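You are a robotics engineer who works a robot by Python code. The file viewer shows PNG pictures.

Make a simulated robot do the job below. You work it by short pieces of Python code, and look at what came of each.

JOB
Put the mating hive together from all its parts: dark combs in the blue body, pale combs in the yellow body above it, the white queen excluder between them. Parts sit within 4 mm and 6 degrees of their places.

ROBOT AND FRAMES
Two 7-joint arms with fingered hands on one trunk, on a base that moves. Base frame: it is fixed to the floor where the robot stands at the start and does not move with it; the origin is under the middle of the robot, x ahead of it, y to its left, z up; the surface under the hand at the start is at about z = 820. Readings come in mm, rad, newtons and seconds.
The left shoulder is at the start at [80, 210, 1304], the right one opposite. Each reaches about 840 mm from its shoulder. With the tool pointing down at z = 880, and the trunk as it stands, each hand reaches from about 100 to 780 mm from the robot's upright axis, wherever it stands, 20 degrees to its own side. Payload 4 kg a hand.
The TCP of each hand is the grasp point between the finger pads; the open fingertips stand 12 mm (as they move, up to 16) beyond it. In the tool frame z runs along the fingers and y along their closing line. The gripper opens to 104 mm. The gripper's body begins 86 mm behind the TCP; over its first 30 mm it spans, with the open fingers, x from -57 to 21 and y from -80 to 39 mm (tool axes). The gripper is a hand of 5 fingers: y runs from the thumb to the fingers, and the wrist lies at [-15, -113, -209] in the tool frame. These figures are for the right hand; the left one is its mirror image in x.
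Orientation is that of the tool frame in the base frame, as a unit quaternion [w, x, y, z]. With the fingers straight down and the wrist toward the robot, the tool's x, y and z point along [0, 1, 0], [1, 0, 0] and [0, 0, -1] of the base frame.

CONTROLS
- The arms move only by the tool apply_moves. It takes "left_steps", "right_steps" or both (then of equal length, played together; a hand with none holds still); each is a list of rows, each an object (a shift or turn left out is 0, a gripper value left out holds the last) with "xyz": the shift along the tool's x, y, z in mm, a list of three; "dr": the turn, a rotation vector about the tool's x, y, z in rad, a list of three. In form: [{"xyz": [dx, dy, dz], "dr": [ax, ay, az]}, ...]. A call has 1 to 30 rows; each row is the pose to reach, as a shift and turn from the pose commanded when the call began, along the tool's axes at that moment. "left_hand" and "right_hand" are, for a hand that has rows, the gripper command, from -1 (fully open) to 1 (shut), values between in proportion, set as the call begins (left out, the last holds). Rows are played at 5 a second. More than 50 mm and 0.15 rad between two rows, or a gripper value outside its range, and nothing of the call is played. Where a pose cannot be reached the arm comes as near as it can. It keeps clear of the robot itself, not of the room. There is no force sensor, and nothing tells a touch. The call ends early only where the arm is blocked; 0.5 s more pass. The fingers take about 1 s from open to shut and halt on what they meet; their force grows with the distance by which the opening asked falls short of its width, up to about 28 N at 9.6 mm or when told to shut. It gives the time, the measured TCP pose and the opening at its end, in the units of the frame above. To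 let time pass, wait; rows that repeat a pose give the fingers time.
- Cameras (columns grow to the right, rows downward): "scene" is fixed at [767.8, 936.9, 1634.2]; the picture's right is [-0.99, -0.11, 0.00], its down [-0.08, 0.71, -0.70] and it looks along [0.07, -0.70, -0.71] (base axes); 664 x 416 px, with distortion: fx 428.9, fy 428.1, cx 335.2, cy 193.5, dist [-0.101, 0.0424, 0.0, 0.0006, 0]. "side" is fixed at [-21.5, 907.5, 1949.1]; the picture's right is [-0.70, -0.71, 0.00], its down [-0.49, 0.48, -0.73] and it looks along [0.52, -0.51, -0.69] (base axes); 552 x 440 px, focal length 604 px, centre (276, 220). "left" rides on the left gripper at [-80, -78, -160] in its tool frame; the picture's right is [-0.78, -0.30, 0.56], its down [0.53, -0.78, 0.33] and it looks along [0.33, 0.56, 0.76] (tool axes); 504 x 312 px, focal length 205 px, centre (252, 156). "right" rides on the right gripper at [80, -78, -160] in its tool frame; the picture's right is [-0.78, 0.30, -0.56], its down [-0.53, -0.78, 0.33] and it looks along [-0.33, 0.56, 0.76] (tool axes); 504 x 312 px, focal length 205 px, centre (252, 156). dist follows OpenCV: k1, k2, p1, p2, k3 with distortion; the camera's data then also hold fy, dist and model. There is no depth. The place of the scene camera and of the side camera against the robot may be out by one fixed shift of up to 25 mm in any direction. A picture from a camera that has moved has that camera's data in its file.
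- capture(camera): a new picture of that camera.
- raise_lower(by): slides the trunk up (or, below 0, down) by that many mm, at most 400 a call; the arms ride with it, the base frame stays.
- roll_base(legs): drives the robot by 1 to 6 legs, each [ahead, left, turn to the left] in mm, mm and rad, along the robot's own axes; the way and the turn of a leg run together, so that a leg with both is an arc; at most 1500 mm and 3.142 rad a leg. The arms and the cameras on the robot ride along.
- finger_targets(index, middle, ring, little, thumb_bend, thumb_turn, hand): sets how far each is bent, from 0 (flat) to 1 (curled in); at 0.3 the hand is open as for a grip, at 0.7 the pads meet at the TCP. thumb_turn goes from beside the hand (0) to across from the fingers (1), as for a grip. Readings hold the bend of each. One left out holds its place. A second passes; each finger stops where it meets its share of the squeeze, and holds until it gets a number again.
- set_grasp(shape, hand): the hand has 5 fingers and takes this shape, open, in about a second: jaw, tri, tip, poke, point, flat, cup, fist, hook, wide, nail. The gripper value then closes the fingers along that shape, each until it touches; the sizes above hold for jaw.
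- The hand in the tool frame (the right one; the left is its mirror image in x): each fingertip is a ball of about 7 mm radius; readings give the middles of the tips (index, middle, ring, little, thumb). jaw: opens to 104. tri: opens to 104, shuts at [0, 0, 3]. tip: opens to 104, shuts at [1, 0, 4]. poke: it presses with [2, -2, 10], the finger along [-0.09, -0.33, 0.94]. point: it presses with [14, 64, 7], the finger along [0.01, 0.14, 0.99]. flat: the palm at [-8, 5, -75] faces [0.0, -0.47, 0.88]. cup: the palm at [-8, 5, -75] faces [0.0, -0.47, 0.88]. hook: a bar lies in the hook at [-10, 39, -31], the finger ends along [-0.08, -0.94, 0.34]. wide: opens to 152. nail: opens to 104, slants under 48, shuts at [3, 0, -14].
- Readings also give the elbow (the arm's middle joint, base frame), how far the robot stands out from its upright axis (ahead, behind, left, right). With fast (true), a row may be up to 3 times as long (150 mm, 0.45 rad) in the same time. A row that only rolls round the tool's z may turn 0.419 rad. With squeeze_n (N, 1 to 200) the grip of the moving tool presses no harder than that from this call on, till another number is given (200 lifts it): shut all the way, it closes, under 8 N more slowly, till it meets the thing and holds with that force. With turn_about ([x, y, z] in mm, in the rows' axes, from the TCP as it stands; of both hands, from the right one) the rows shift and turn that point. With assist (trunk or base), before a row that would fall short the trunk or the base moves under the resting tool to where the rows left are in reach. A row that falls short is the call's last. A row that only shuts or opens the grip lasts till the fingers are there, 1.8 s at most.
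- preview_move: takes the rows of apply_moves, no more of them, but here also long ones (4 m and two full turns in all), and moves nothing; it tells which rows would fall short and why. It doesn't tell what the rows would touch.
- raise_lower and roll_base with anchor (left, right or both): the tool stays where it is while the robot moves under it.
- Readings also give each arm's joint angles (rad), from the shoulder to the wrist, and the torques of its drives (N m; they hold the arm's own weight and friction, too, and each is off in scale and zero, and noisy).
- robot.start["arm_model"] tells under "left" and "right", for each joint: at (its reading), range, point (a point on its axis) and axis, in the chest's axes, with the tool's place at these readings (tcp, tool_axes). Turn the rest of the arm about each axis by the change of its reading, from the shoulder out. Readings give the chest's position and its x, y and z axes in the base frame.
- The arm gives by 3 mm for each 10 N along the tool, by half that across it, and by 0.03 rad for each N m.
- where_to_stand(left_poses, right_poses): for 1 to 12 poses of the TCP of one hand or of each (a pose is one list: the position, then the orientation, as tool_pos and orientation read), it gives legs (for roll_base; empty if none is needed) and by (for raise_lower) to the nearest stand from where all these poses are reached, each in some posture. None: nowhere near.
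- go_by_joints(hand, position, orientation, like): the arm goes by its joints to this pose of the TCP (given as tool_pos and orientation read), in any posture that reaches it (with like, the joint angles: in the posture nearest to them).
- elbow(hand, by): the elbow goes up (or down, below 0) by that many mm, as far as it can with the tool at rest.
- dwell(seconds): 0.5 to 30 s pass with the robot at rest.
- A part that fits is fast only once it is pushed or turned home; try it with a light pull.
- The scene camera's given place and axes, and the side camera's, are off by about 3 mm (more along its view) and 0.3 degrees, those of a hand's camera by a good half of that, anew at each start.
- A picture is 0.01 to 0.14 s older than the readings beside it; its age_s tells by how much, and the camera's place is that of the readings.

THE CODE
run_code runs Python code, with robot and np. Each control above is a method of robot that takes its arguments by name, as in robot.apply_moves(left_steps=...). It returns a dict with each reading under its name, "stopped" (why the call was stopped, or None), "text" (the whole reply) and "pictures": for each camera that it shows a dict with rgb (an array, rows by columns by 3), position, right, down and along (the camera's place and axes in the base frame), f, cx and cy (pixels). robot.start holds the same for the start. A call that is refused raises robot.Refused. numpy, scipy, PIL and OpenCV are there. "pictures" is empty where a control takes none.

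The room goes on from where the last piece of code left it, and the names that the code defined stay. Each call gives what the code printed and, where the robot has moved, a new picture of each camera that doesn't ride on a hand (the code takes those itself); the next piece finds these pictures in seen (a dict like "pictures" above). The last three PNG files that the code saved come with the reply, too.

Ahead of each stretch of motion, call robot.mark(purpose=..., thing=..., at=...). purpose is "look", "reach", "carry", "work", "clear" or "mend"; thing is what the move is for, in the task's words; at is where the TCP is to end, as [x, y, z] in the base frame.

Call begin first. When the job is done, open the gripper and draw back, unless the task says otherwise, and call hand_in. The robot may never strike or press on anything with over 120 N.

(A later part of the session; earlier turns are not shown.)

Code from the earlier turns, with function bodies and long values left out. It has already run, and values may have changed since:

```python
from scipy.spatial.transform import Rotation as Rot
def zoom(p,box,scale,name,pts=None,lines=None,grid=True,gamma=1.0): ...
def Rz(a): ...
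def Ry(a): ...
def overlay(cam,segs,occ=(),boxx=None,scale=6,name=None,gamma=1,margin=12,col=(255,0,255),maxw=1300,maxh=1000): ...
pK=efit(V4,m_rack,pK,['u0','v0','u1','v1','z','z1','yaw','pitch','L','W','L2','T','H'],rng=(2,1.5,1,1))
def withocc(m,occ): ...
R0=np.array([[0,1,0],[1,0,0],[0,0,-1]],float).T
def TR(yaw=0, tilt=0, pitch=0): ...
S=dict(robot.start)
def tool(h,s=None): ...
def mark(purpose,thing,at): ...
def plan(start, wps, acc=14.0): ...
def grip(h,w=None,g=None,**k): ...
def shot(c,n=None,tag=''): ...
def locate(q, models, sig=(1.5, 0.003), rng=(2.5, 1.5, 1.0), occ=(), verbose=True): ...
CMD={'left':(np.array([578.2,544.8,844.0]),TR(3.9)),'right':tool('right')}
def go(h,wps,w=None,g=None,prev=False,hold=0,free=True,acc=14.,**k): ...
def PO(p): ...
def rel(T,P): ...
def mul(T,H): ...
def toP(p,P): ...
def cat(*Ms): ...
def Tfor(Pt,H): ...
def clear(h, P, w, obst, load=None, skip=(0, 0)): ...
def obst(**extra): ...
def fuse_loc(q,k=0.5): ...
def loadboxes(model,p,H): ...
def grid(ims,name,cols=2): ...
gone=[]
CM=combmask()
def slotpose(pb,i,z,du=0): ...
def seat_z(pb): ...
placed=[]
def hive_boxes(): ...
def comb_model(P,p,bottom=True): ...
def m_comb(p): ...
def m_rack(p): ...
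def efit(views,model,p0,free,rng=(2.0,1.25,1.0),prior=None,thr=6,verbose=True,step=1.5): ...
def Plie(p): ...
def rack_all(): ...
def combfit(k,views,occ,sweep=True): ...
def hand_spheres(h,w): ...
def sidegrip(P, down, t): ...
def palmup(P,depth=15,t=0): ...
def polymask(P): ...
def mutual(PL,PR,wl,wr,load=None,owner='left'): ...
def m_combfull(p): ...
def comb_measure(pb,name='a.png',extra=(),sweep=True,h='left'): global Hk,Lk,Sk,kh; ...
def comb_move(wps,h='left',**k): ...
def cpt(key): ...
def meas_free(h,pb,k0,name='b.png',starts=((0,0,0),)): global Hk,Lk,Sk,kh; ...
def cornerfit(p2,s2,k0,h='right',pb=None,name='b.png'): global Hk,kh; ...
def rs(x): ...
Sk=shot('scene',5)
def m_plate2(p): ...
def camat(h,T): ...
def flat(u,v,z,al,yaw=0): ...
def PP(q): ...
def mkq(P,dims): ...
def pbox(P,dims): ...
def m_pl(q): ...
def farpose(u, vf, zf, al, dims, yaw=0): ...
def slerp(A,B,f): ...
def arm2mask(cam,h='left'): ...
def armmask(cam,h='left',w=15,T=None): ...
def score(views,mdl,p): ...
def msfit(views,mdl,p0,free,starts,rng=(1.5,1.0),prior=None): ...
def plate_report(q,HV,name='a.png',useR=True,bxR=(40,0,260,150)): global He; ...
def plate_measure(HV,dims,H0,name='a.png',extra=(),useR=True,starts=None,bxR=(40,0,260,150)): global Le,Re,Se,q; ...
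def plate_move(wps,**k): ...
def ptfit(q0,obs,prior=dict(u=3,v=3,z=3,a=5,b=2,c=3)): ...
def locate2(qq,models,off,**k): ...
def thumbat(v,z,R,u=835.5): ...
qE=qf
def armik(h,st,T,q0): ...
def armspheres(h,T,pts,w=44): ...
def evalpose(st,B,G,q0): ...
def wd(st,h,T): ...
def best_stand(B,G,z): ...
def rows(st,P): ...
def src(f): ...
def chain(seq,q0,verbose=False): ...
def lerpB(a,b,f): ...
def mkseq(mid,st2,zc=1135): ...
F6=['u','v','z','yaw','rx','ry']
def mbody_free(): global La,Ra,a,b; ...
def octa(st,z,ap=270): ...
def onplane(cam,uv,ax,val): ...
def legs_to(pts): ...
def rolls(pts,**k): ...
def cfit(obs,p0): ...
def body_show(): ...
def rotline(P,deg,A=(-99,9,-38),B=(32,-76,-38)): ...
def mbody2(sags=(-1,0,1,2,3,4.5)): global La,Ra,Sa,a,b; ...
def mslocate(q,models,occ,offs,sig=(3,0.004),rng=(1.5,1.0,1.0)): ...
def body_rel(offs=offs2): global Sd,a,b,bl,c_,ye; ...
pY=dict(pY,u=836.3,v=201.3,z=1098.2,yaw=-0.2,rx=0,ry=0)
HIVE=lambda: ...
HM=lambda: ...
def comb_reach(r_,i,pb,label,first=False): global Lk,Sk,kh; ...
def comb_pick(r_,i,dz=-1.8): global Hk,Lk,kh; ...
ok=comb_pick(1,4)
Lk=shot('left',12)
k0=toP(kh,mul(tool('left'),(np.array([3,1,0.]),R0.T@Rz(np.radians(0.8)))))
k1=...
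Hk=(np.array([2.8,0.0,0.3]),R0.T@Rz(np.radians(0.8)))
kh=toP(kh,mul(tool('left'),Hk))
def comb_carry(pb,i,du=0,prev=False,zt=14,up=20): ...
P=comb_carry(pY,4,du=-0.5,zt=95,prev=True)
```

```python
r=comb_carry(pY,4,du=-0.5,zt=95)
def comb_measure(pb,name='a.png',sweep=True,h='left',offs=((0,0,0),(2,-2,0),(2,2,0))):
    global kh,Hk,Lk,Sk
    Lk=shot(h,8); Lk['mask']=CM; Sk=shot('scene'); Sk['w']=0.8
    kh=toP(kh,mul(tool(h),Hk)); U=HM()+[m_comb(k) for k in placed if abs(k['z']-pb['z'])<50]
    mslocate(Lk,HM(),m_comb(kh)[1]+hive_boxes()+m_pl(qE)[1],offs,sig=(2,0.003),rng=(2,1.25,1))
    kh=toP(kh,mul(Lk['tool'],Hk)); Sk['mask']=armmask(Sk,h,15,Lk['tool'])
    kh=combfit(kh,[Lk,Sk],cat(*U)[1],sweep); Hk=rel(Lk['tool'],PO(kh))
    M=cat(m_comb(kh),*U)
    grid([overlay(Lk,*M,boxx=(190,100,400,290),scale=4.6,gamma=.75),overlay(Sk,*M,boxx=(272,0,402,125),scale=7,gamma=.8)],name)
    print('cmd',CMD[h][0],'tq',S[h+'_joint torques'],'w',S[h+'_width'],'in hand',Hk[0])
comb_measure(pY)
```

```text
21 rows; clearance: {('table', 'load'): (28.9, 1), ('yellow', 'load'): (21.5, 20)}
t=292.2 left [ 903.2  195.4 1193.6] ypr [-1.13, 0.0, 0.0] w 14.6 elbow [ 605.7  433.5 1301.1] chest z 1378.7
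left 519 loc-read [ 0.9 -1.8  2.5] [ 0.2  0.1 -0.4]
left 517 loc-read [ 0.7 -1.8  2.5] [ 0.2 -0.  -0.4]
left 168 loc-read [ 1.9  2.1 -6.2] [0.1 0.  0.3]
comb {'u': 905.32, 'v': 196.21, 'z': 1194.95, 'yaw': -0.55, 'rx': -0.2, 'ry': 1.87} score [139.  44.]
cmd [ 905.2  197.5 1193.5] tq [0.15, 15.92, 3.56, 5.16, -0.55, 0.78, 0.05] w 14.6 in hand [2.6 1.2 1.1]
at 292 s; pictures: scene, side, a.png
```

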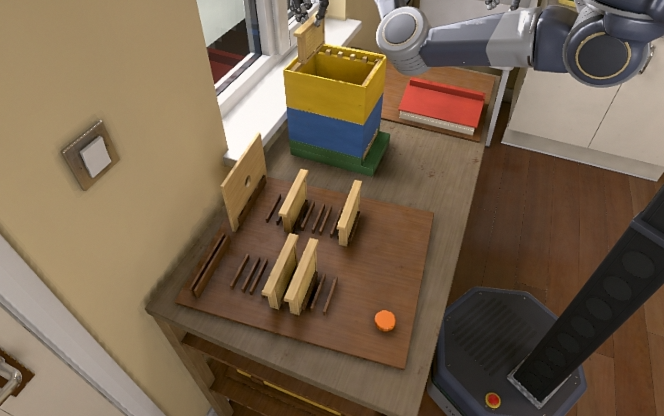

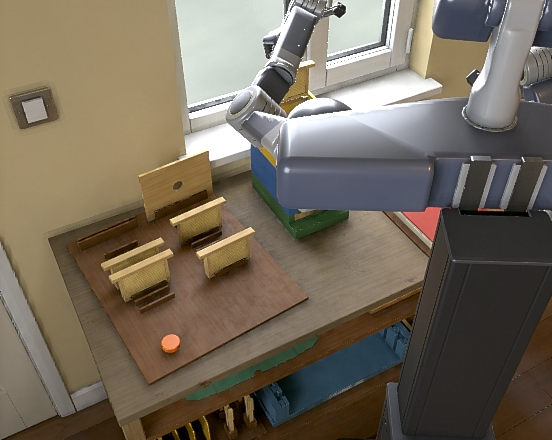

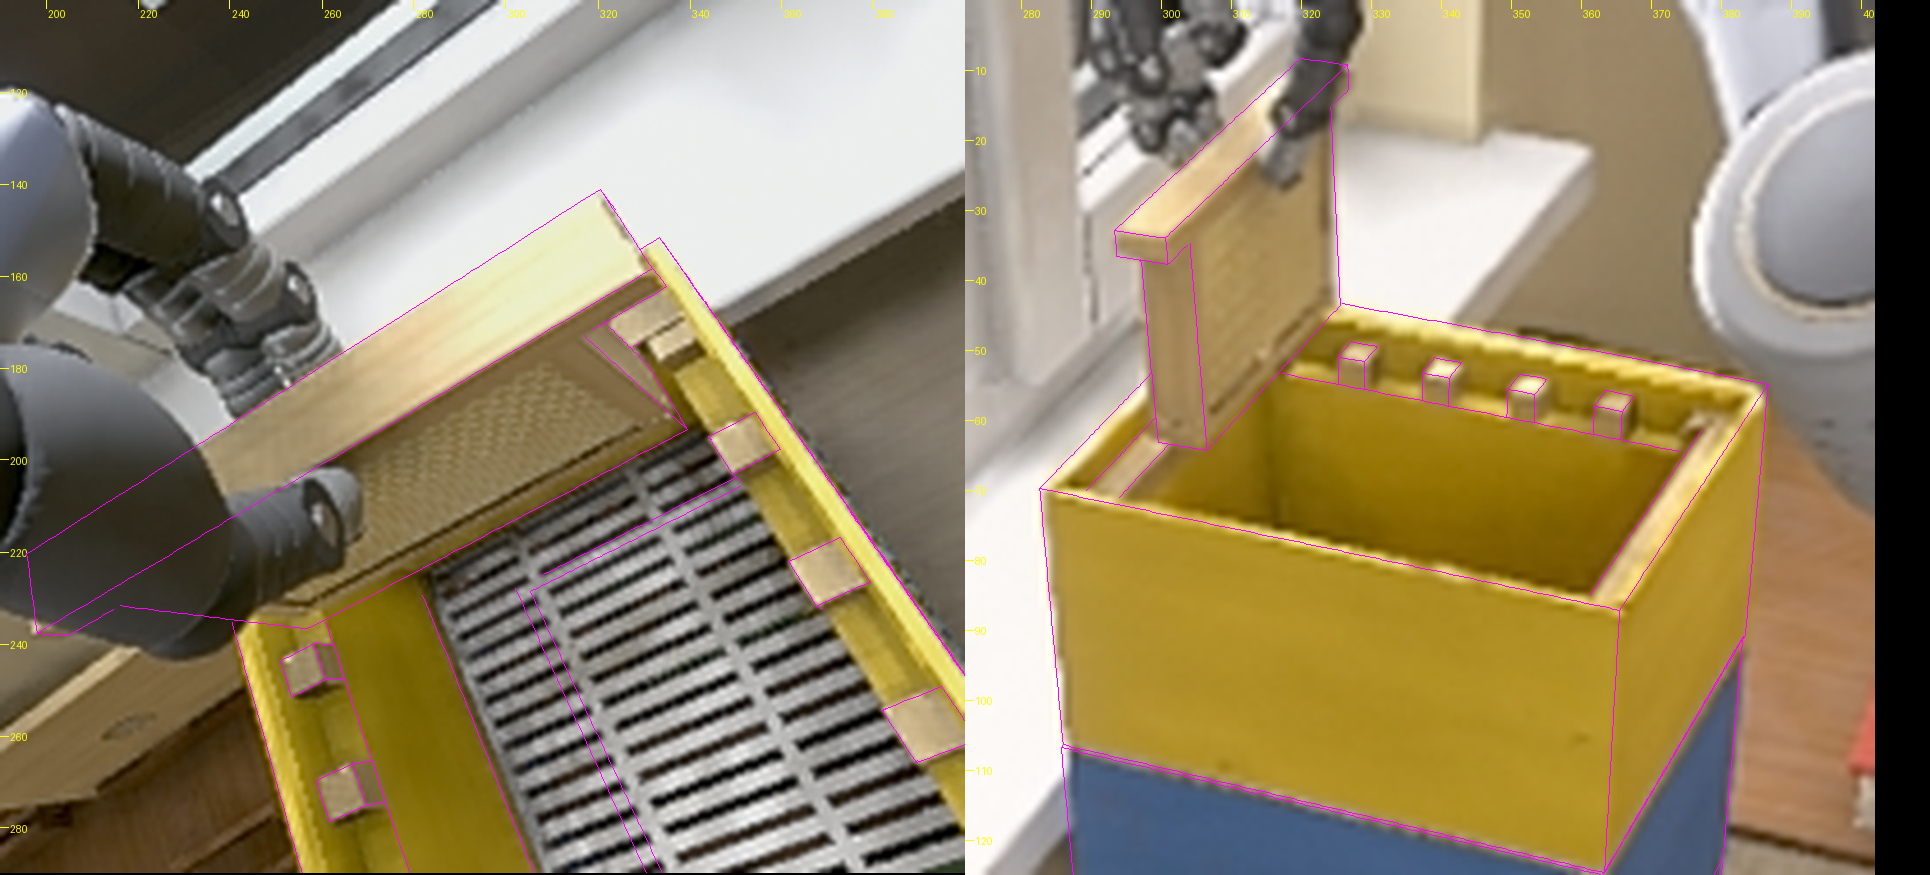

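```python
def sp(pb,i,z,du=0,ry=0):
    P=slotpose(pb,i,z,du); return (P[0],P[1]@Ry(np.radians(ry)))
comb_move([(sp(pY,4,pY['z']+86,-0.5,0.8),8,4),(sp(pY,4,pY['z']+13,-0.5,0.5),22)])
comb_measure(pY,sweep=False)
```

```text
t=293.8 left [ 905.2  204.  1108. ] ypr [-0.66, -1.51, 0.3] w 14.7 elbow [ 591.4  447.5 1257.2] chest z 1378.3
left 487 loc-read [ 1.7 -3.1  2.4] [ 0.1 -0.2 -0.1]
left 395 loc-read [ 1.9 -2.9  2.2] [-0.1 -0.4 -0.1]
left 213 loc-read [2.  2.5 1.8] [-0.1 -0.3 -0.5]
comb {'u': 908.58, 'v': 204.52, 'z': 1109.5, 'yaw': 1.33, 'rx': -0.28, 'ry': -1.5} score [147.  21.]
cmd [ 905.7  202.4 1109.8] tq [-0.06, 16.33, 3.92, 5.28, -0.48, 0.59, 0.04] w 14.7 in hand [3.7 1.6 1. ]
at 294 s; pictures: scene, side, a.png
```

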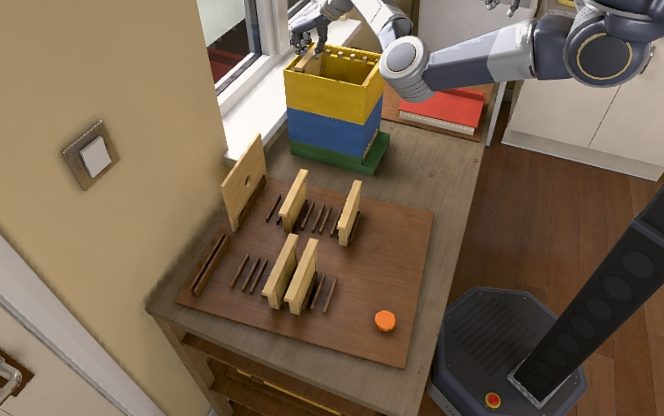

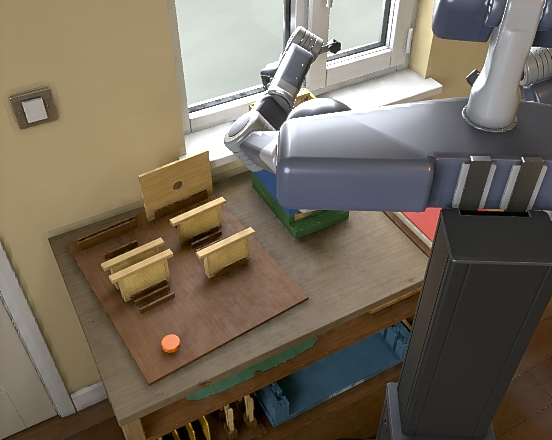

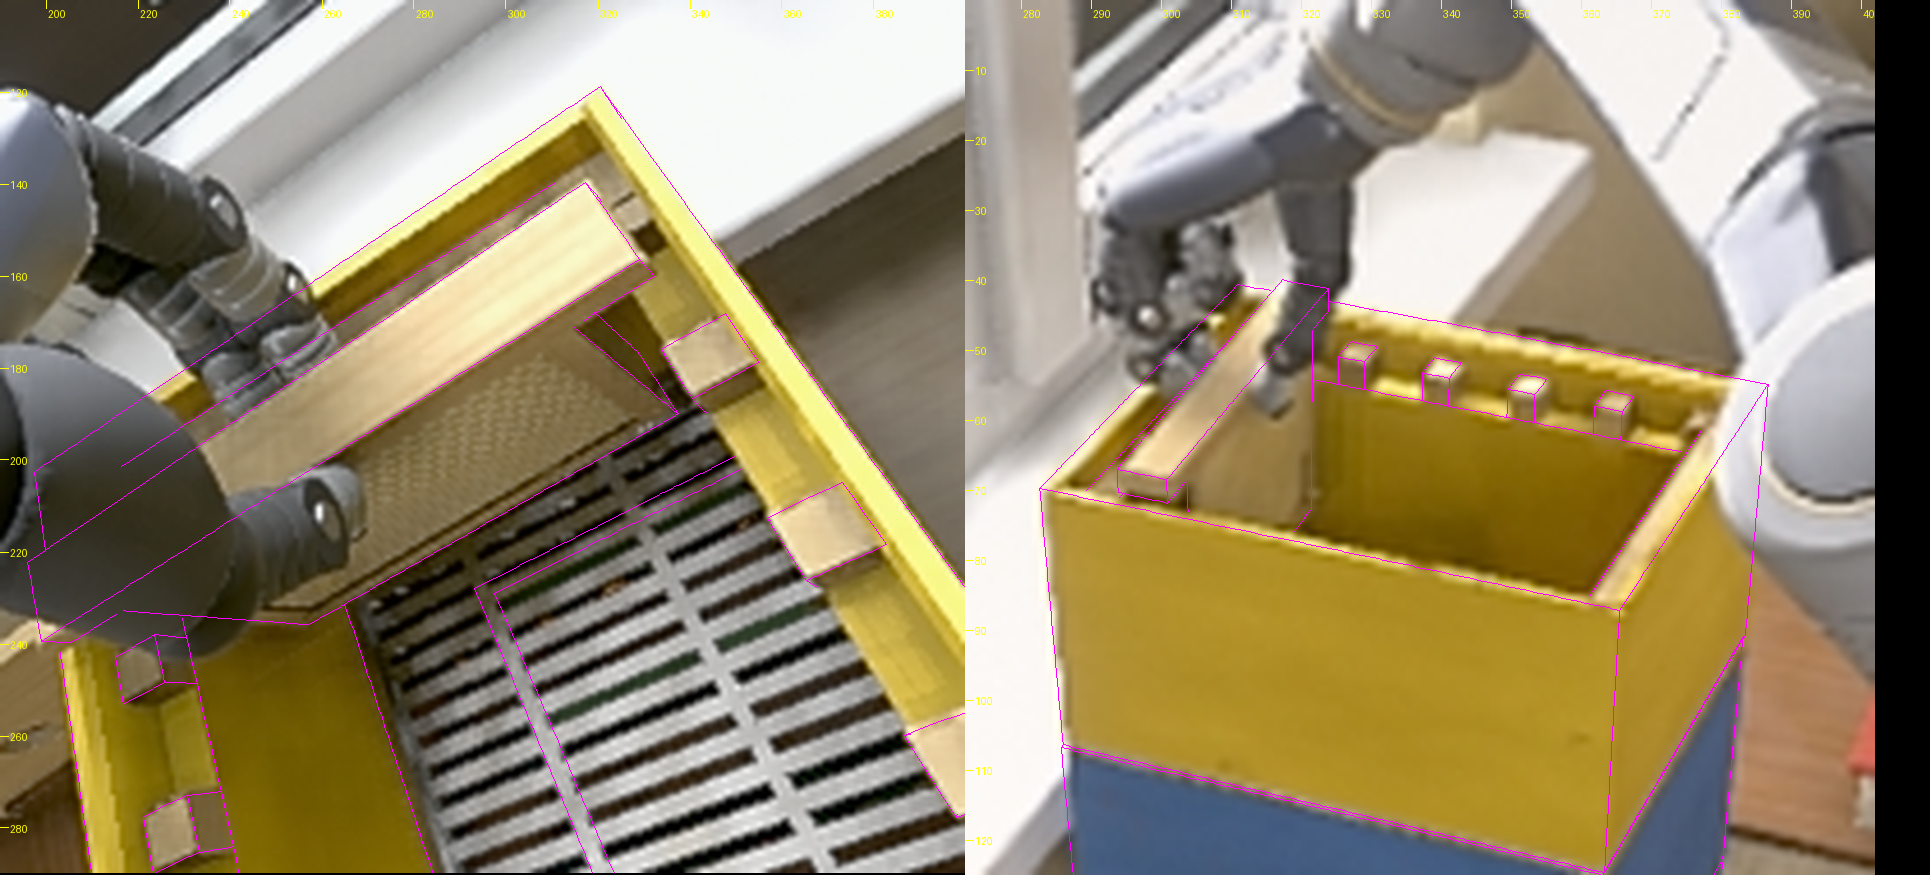

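```python
comb_move([(sp(pY,4,pY['z']+10.5,-1.0,0),4,1),(sp(pY,4,seat_z(pY)+11,-1.0,0),6)])
comb_measure(pY,sweep=False,offs=((1.5,-3,2),(0,-1,2)))
```

```text
t=295.2 left [ 901.9  198.8 1094.4] ypr [-2.44, 0.05, 0.32] w 14.7 elbow [ 594.5  443.7 1253. ] chest z 1378.4
left 512 loc-read [ 2.4 -2.5  2.5] [ 0.1 -0.2 -0. ]
left 411 loc-read [ 0.1 -2.5  2.4] [ 0.  -0.1 -0. ]
comb {'u': 903.72, 'v': 199.67, 'z': 1095.78, 'yaw': 0.2, 'rx': -0.51, 'ry': -0.36} score [152.  16.]
cmd [ 902.5  199.  1094.6] tq [0.05, 15.16, 3.22, 5.51, -0.51, 0.72, 0.08] w 14.7 in hand [ 3.4 -0.7  1.1]
at 295 s; pictures: scene, side, a.png
```

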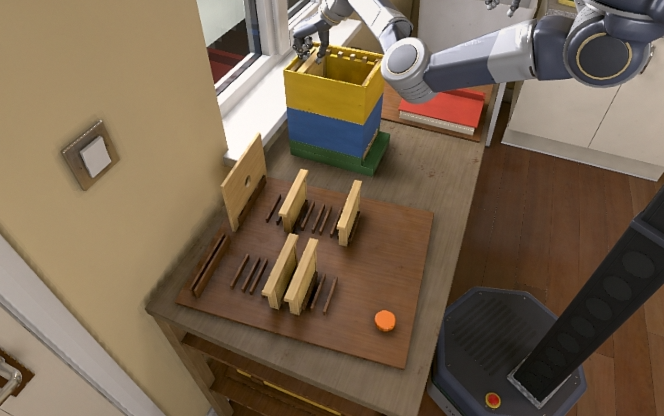

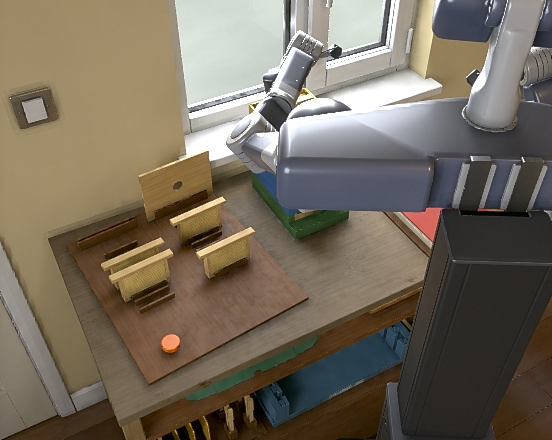

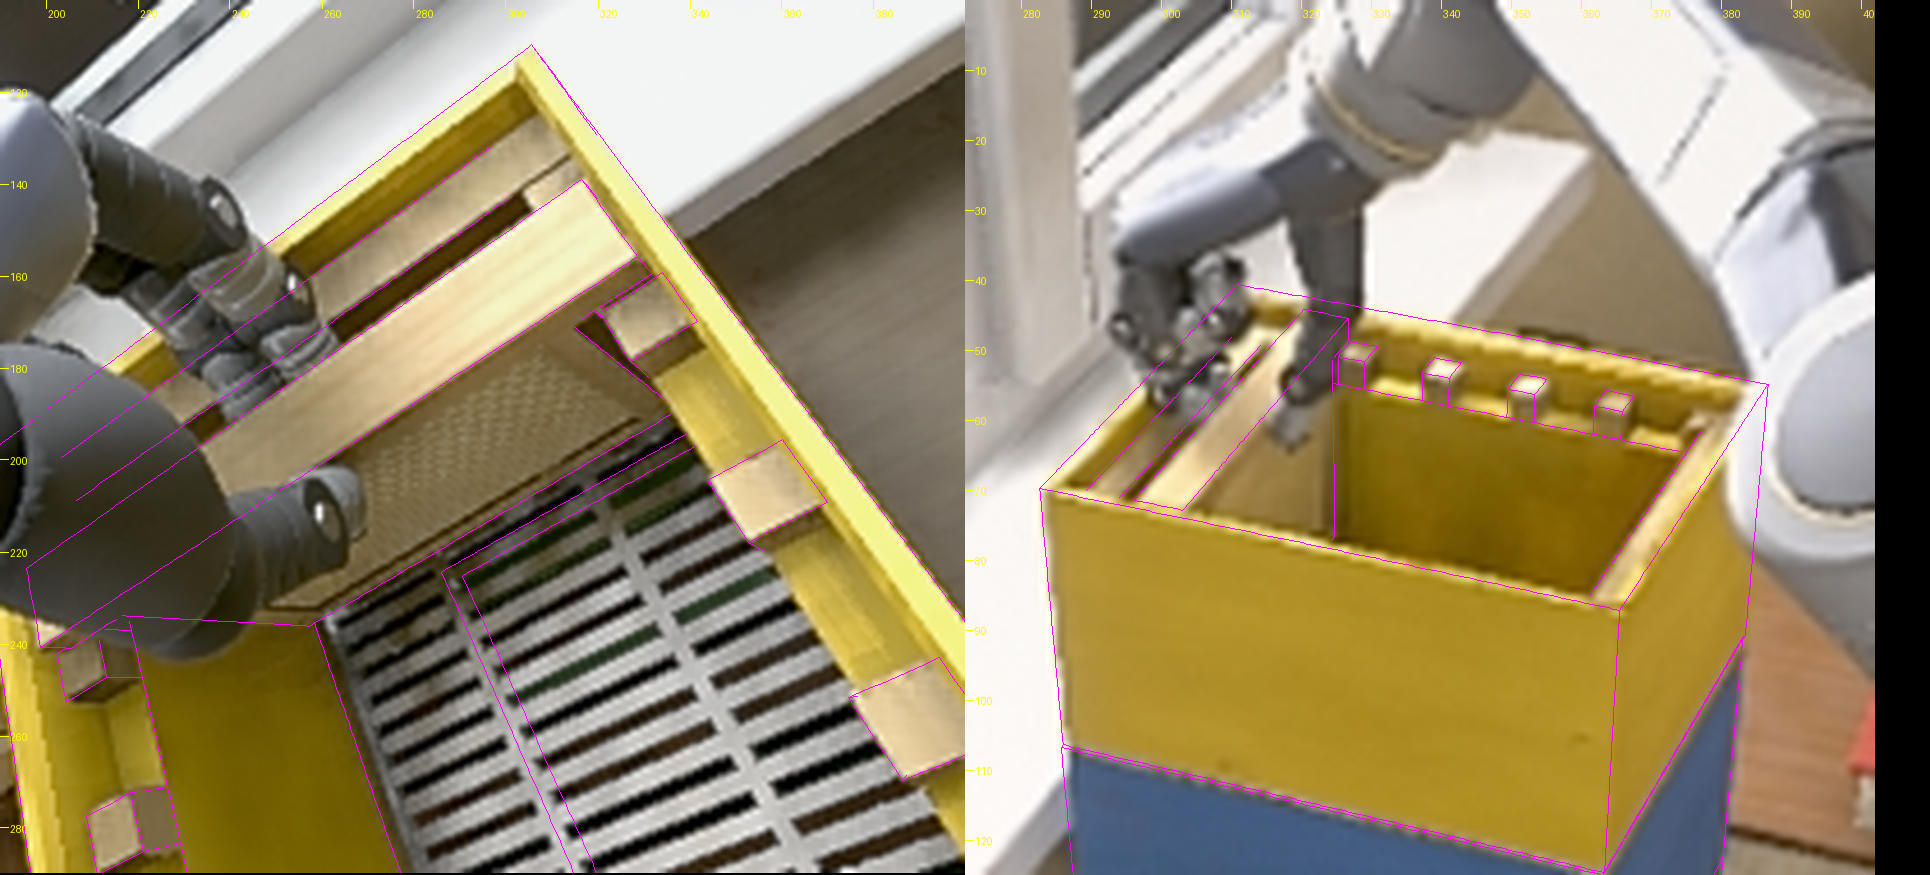

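```python
comb_move([(sp(pY,4,1096,-1.0,-3.5),3,0.5),(sp(pY,4,1091,-1.0,-5),3)])
comb_measure(pY,sweep=False,offs=((2,-2.5,2.4),))
```

```text
t=297.6 left [ 901.3  201.1 1089.6] ypr [-2.68, -4.54, 1.39] w 13.4 elbow [ 583.3  450.4 1241.3] chest z 1376.3
left 584 loc-read [ 0.3 -1.4  2.2] [ 0.1 -0.1  0.1]
comb {'u': 903.35, 'v': 201.95, 'z': 1091.17, 'yaw': -0.15, 'rx': -0.48, 'ry': -2.61} score [146.  24.]
cmd [ 904.2  200.4 1089.7] tq [-0.51, 13.07, 3.3, 3.15, -0.31, 0.46, -0.08] w 13.4 in hand [2.3 1.5 0.8]
at 298 s; pictures: scene, side, a.png
```

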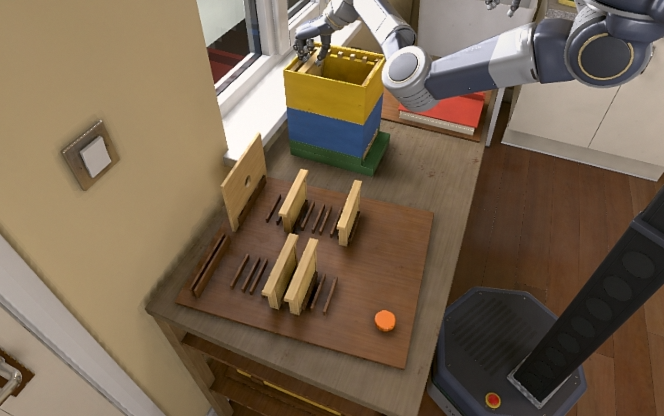

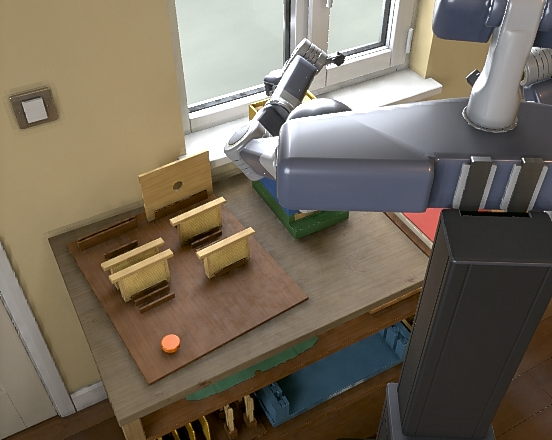

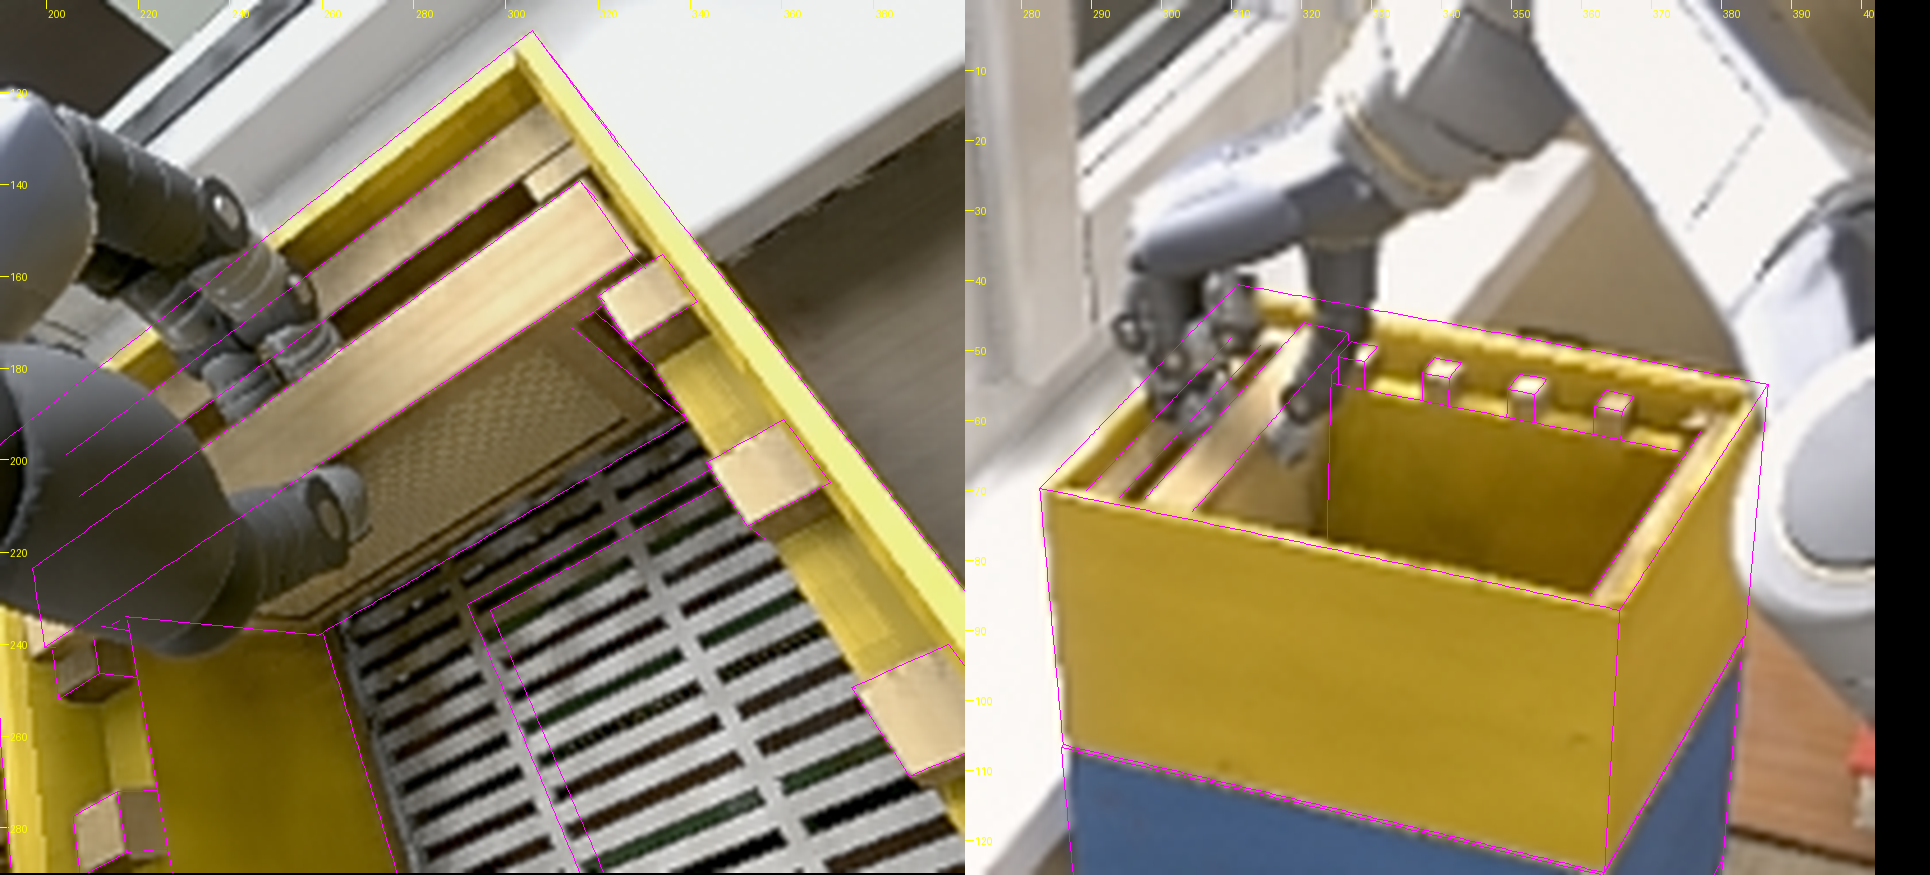

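```python
def comb_release(pb,i,dz=0,du=0,g=0.56):
    global kh,Lk,Sk
    c,Rc=CMD['left']
    if dz: go('left',[(c+[du,0,dz],Rc,5)],free=False)
    mark('clear','pale comb',c+[0,0,60]); grip('left',g=g)
    comb_seated(pb,i)
def comb_seated(pb,i):
    global kh,Lk,Sk
    Lk=shot('left'); Lk['mask']=CM; Sk=shot('scene'); Sk['w']=0.8; Sk['mask']=armmask(Sk,w=24)
    U=HM()+[m_comb(k) for k in placed if abs(k['z']-pb['z'])<50]
    k=dict(kh,z=seat_z(pb)-1,rx=0,ry=0)
    mslocate(Lk,HM(),m_comb(k)[1]+hive_boxes()+m_pl(qE)[1],((1.5,-2,2.4),(0,0,1)),sig=(2,0.003),rng=(2,1.25,1))
    kh=msfit([Lk,Sk],withocc(m_comb,cat(*U)[1]),k,['u','v','z','yaw','ry'],[{},{'u':2},{'u':-2},{'z':5},{'v':2},{'v':-2}],prior=dict(u=2,v=2,z=1.5,yaw=1,ry=1.5),rng=(2,1.25,1))
    print('off its place',np.array([kh['u'],kh['v'],kh['z']])-slotpose(pb,i,seat_z(pb))[0],S['left_joint torques']); placed.append(kh)
    M=cat(m_comb(kh),*U)
    grid([overlay(Lk,*M,boxx=(190,100,400,290),scale=4.6,gamma=.75),overlay(Sk,*M,boxx=(272,0,402,125),scale=7,gamma=.8)],'a.png')
comb_release(pY,4)
```

```text
t=298.9 left [ 899.5  201.7 1090.1] ypr [-2.68, -4.44, 1.46] w 25.1 elbow [ 583.3  450.4 1241.3] chest z 1377.1
[[-9.0, 18.4, 2.9], [8.1, 16.4, 2.8], [24.9, -4.1, -65.6], [37.3, -6.9, -71.0], [-0.9, -19.6, 3.7]]
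left 571 loc-read [ 0.6 -2.4  1.9] [-0.  -0.1  0.1]
left 570 loc-read [ 0.6 -2.4  1.9] [-0.1 -0.1  0.1]
[141.  13.] {'u': 902.89, 'v': 200.16, 'z': 1084.94, 'yaw': 1.72, 'ry': 1.85}
[135.  15.] {'u': 902.98, 'v': 200.16, 'z': 1085.02, 'yaw': 1.5, 'ry': 1.9}
[130.  15.] {'u': 902.93, 'v': 201.52, 'z': 1085.08, 'yaw': 1.45, 'ry': 1.9}
off its place [-3.5 -0.9  1.7] [-0.03, 14.57, 3.71, 3.73, -0.64, 0.83, 0.05]
at 299 s; pictures: scene, side, a.png
```

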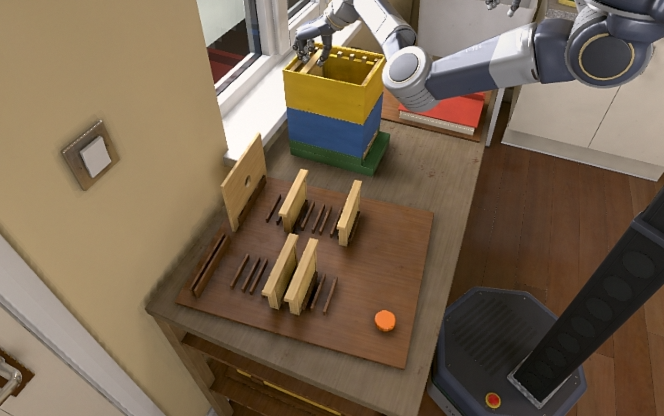

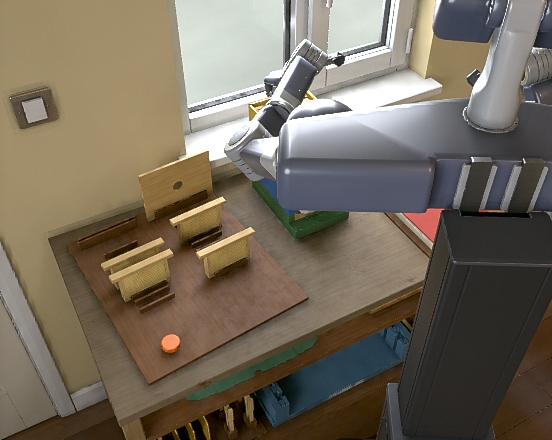

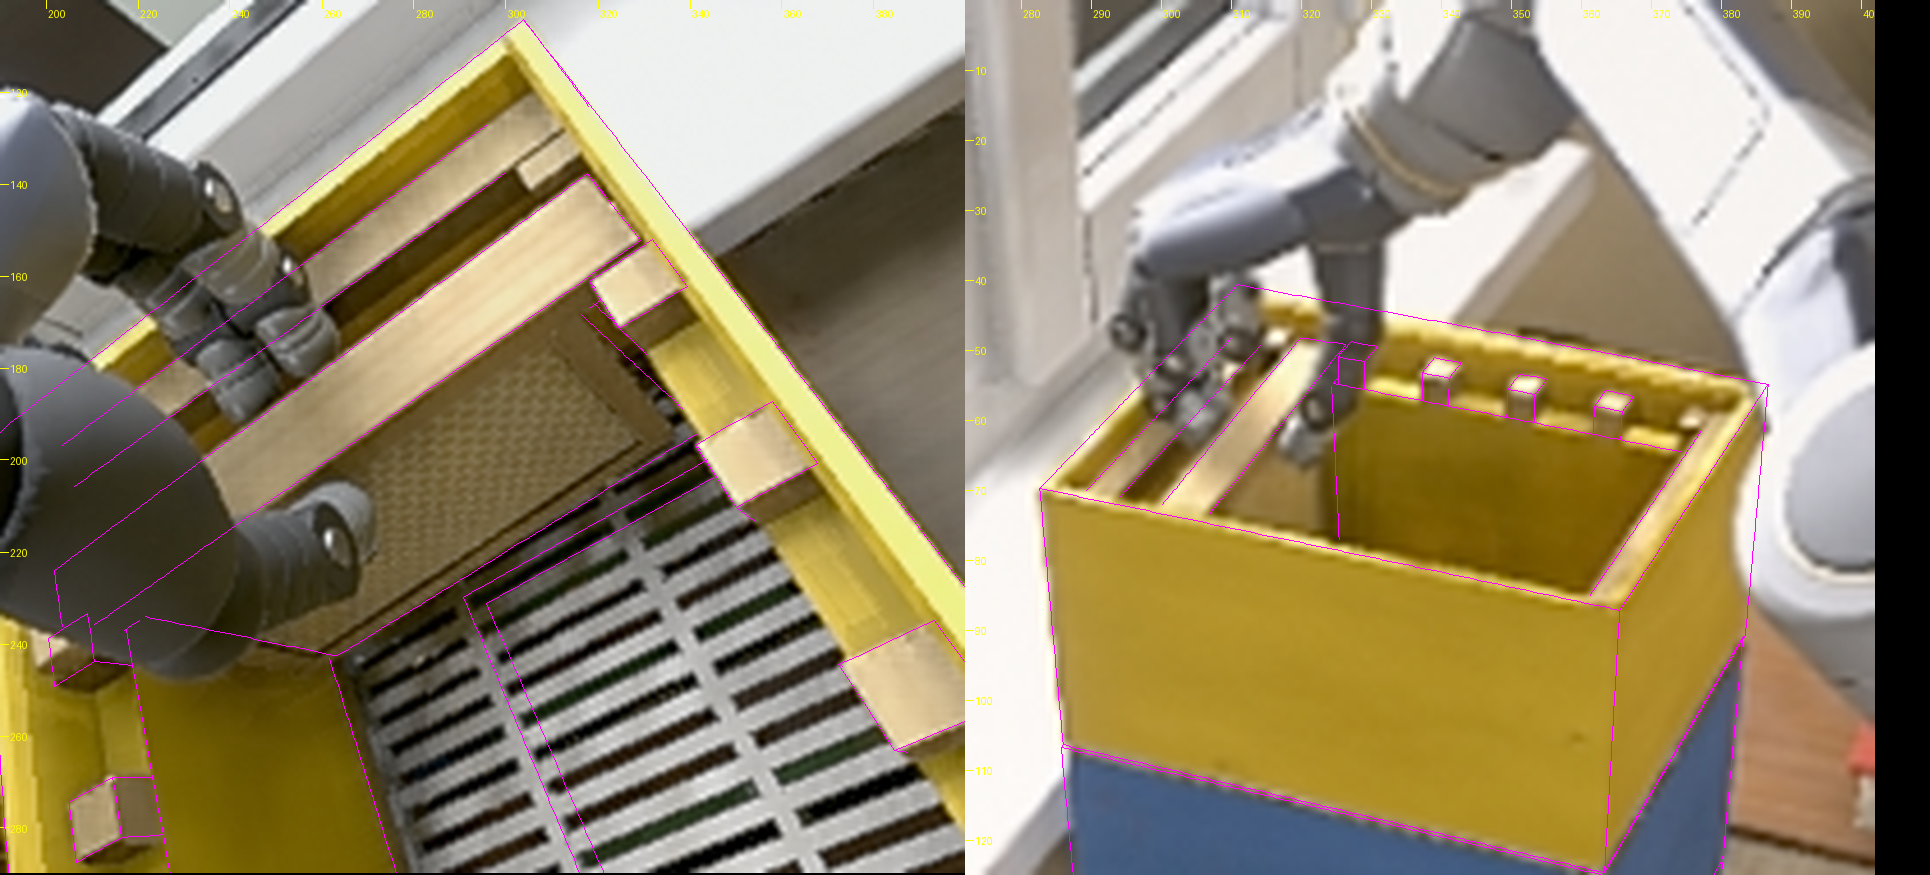

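```python
U=HM()
k=msfit([Lk,Sk],withocc(m_comb,cat(*U)[1]),dict(kh),F6,[{},{'z':3,'rx':4},{'z':3,'rx':4,'u':1.5,'yaw':-1.5},{'z':2,'rx':3,'u':1,'yaw':-1},{'z':-2}],prior=dict(u=2,v=2,z=3,yaw=1.5,rx=4,ry=2),rng=(2,1.25,1))
M=cat(m_comb(k),*U)
grid([overlay(Lk,*M,boxx=(185,130,345,265),scale=6,gamma=.7),zoom(Lk,(185,215,235,257),19,None,gamma=.7)],'a.png')
Sk2=shot('scene',10); grid([overlay(Sk2,*M,boxx=(280,35,340,85),scale=15,gamma=.8),zoom(Sk2,(280,35,340,85),15,None,gamma=.8)],'b.png')
```

```text
[160.  14.] {'u': 900.94, 'v': 199.94, 'z': 1088.2, 'yaw': 4.44, 'rx': 4.32, 'ry': 1.06}
[159.  13.] {'u': 903.7, 'v': 200.17, 'z': 1083.87, 'yaw': 4.42, 'rx': 4.6, 'ry': -1.68}
[143.  13.] {'u': 902.49, 'v': 200.21, 'z': 1085.49, 'yaw': 1.7, 'rx': -0.17, 'ry': 1.8}
at 299 s; pictures: a.png, b.png
```

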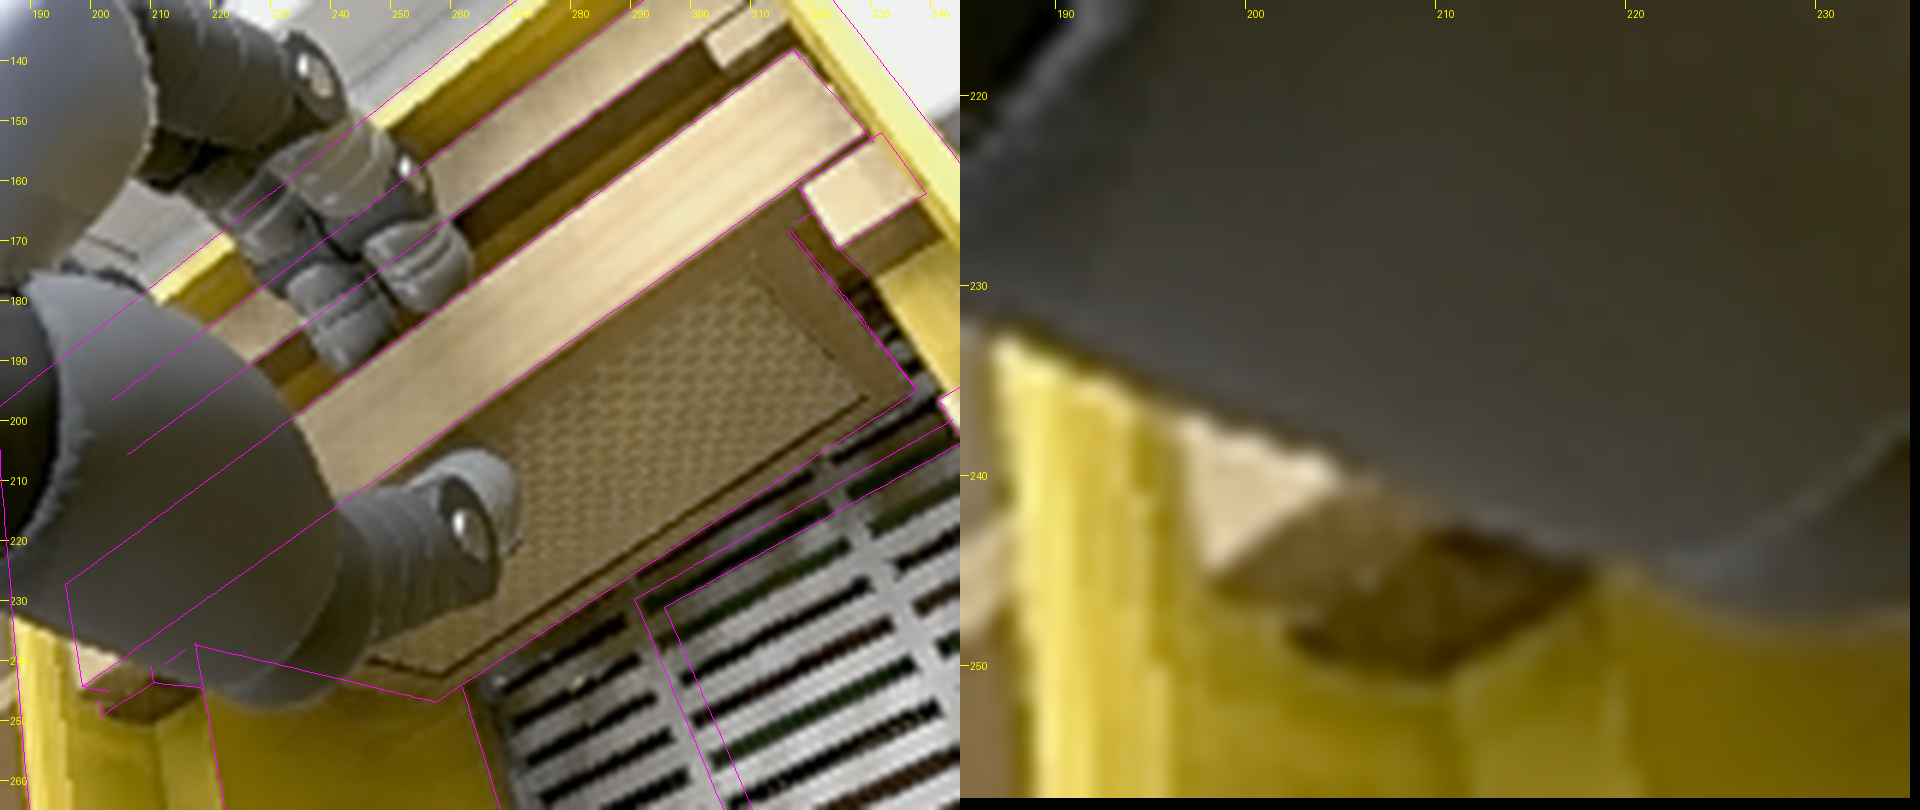

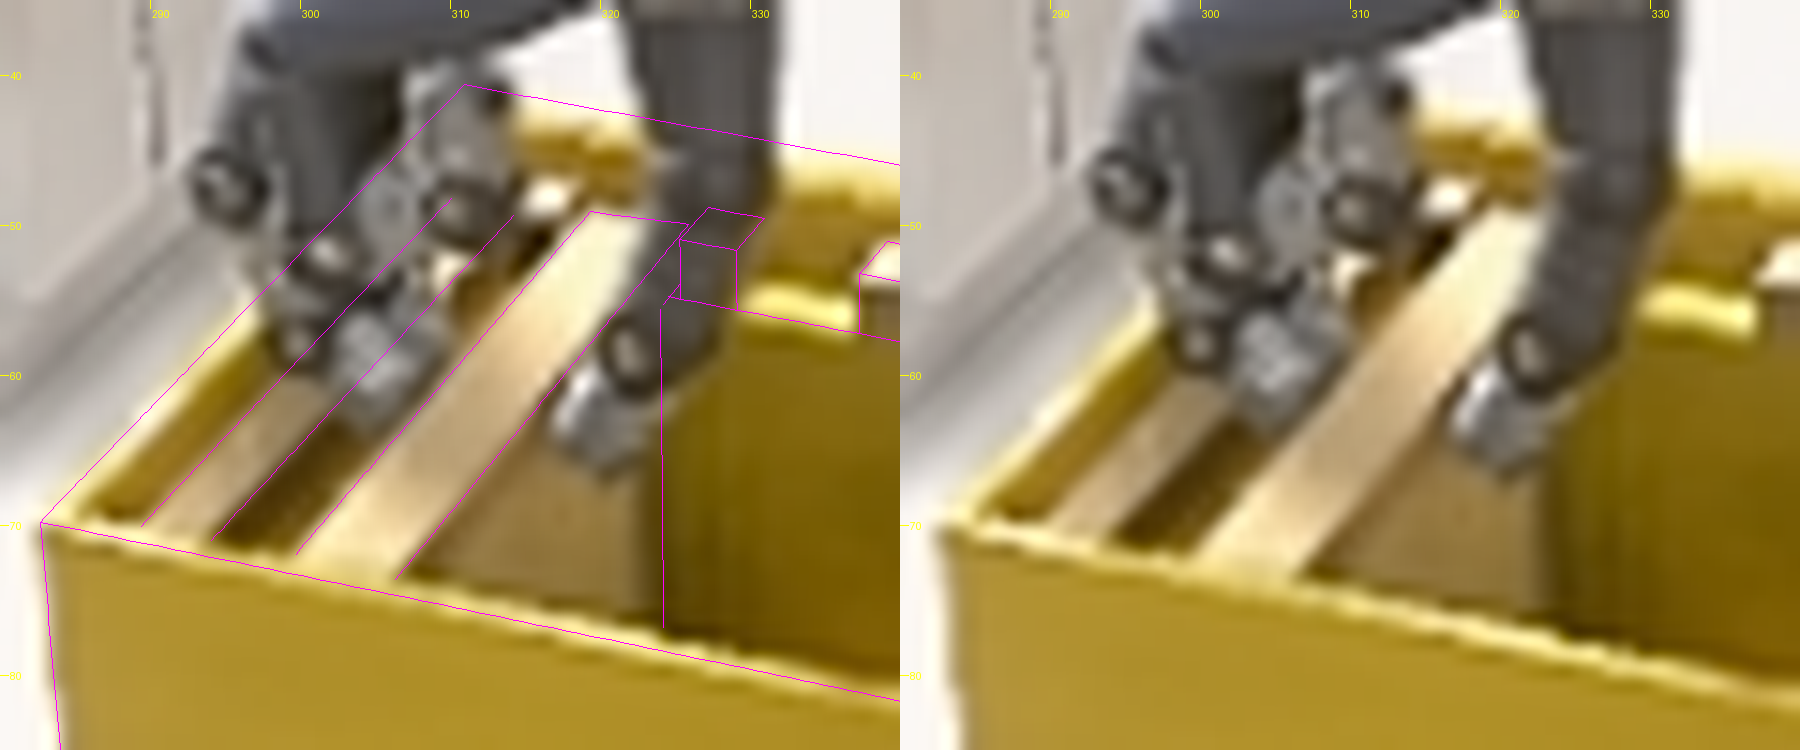

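```python
placed.pop()
kh=dict(k)
c,Rc=CMD['left']; T=Lk['tool']; th_=np.array(S['left_fingertips'][4])+[3,0,3]
print('thumb',T[0]+T[1]@th_,'cmd',c,'read',tool('left')[0])
piv=c+Rc@th_; R2=Ry(np.radians(-14))@Rc
p1=piv+[-3,20,0.5]-R2@th_; p2=p1+[11.5,0,0]
clear('left',plan(CMD['left'],[(p1,R2,14,3),(p2,R2,3.5)]),25,obst(**HIVE()),skip=(2,0))
mark('mend','pale comb',p2)
go('left',[(p1,R2,14,3),(p2,R2,3.5)],free=False)
def comb_seated(pb,i,add=True,k0=None):
    global kh,Lk,Sk
    Lk=shot('left'); Lk['mask']=CM; Sk=shot('scene'); Sk['w']=0.8; Sk['mask']=armmask(Sk,w=24)
    U=HM()+[m_comb(k) for k in placed if abs(k['z']-pb['z'])<50]
    k=toP(kh,slotpose(pb,i,seat_z(pb)-1))
    mslocate(Lk,HM(),m_comb(k)[1]+hive_boxes()+m_pl(qE)[1],((1.5,-2,2.4),(0,0,1)),sig=(2,0.003),rng=(2,1.25,1))
    kh=msfit([Lk,Sk],withocc(m_comb,cat(*U)[1]),k,F6,[{},{'u':2},{'u':-2},{'v':2},{'v':-2},{'u':-4,'z':6,'rx':4.3,'yaw':3},{'u':4,'z':6,'rx':4.3,'yaw':-3},{'u':-4,'z':6,'rx':-4.3,'yaw':-3},{'u':4,'z':6,'rx':-4.3,'yaw':3}],prior=dict(u=2,v=2,z=1.5,yaw=1.2,rx=0.7,ry=1.5),rng=(2,1.25,1))
    print('off its place',np.array([kh['u'],kh['v'],kh['z']])-slotpose(pb,i,seat_z(pb))[0],S['left_joint torques'])
    if add: placed.append(kh)
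    M=cat(m_comb(kh),*U)
    grid([overlay(Lk,*M,boxx=(180,100,390,290),scale=4.6,gamma=.75),overlay(Sk,*M,boxx=(272,0,402,125),scale=7,gamma=.8)],'a.png')
comb_seated(pY,4,add=False)
print('thumb',Lk['tool'][0]+Lk['tool'][1]@(np.array(S['left_fingertips'][4])+[3,0,3]))
```

```text
thumb [ 881.2  202.5 1083.8] cmd [ 904.2  200.4 1089.7] read [ 899.5  201.7 1090.1]
10 rows; clearance: {('yellow', 'hand'): (-2.1, 2)}
t=302.1 left [ 907.8  221.  1094.1] ypr [-2.89, -18.52, 1.73] w 25.1 elbow [ 571.1  484.4 1212.4] chest z 1378.3
left 395 loc-read [ 0.  -2.6  0.9] [ 0.1 -0.1 -0.1]
left 331 loc-read [ 0.8 -0.6 -0.2] [-0.1 -0.4 -0.6]
[235.  11.] {'u': 907.6, 'v': 202.87, 'z': 1082.83, 'yaw': -0.3, 'rx': -0.16, 'ry': 0.69}
[234.  11.] {'u': 907.54, 'v': 202.87, 'z': 1082.88, 'yaw': -0.31, 'rx': -0.17, 'ry': 0.67}
[233.  11.] {'u': 907.53, 'v': 202.88, 'z': 1082.9, 'yaw': -0.32, 'rx': -0.18, 'ry': 0.67}
off its place [ 1.2  1.8 -0.4] [-0.68, 13.39, 4.11, 4.43, -0.55, 0.64, 0.1]
thumb [ 891.5  221.5 1082.5]
at 302 s; pictures: scene, side, a.png
```

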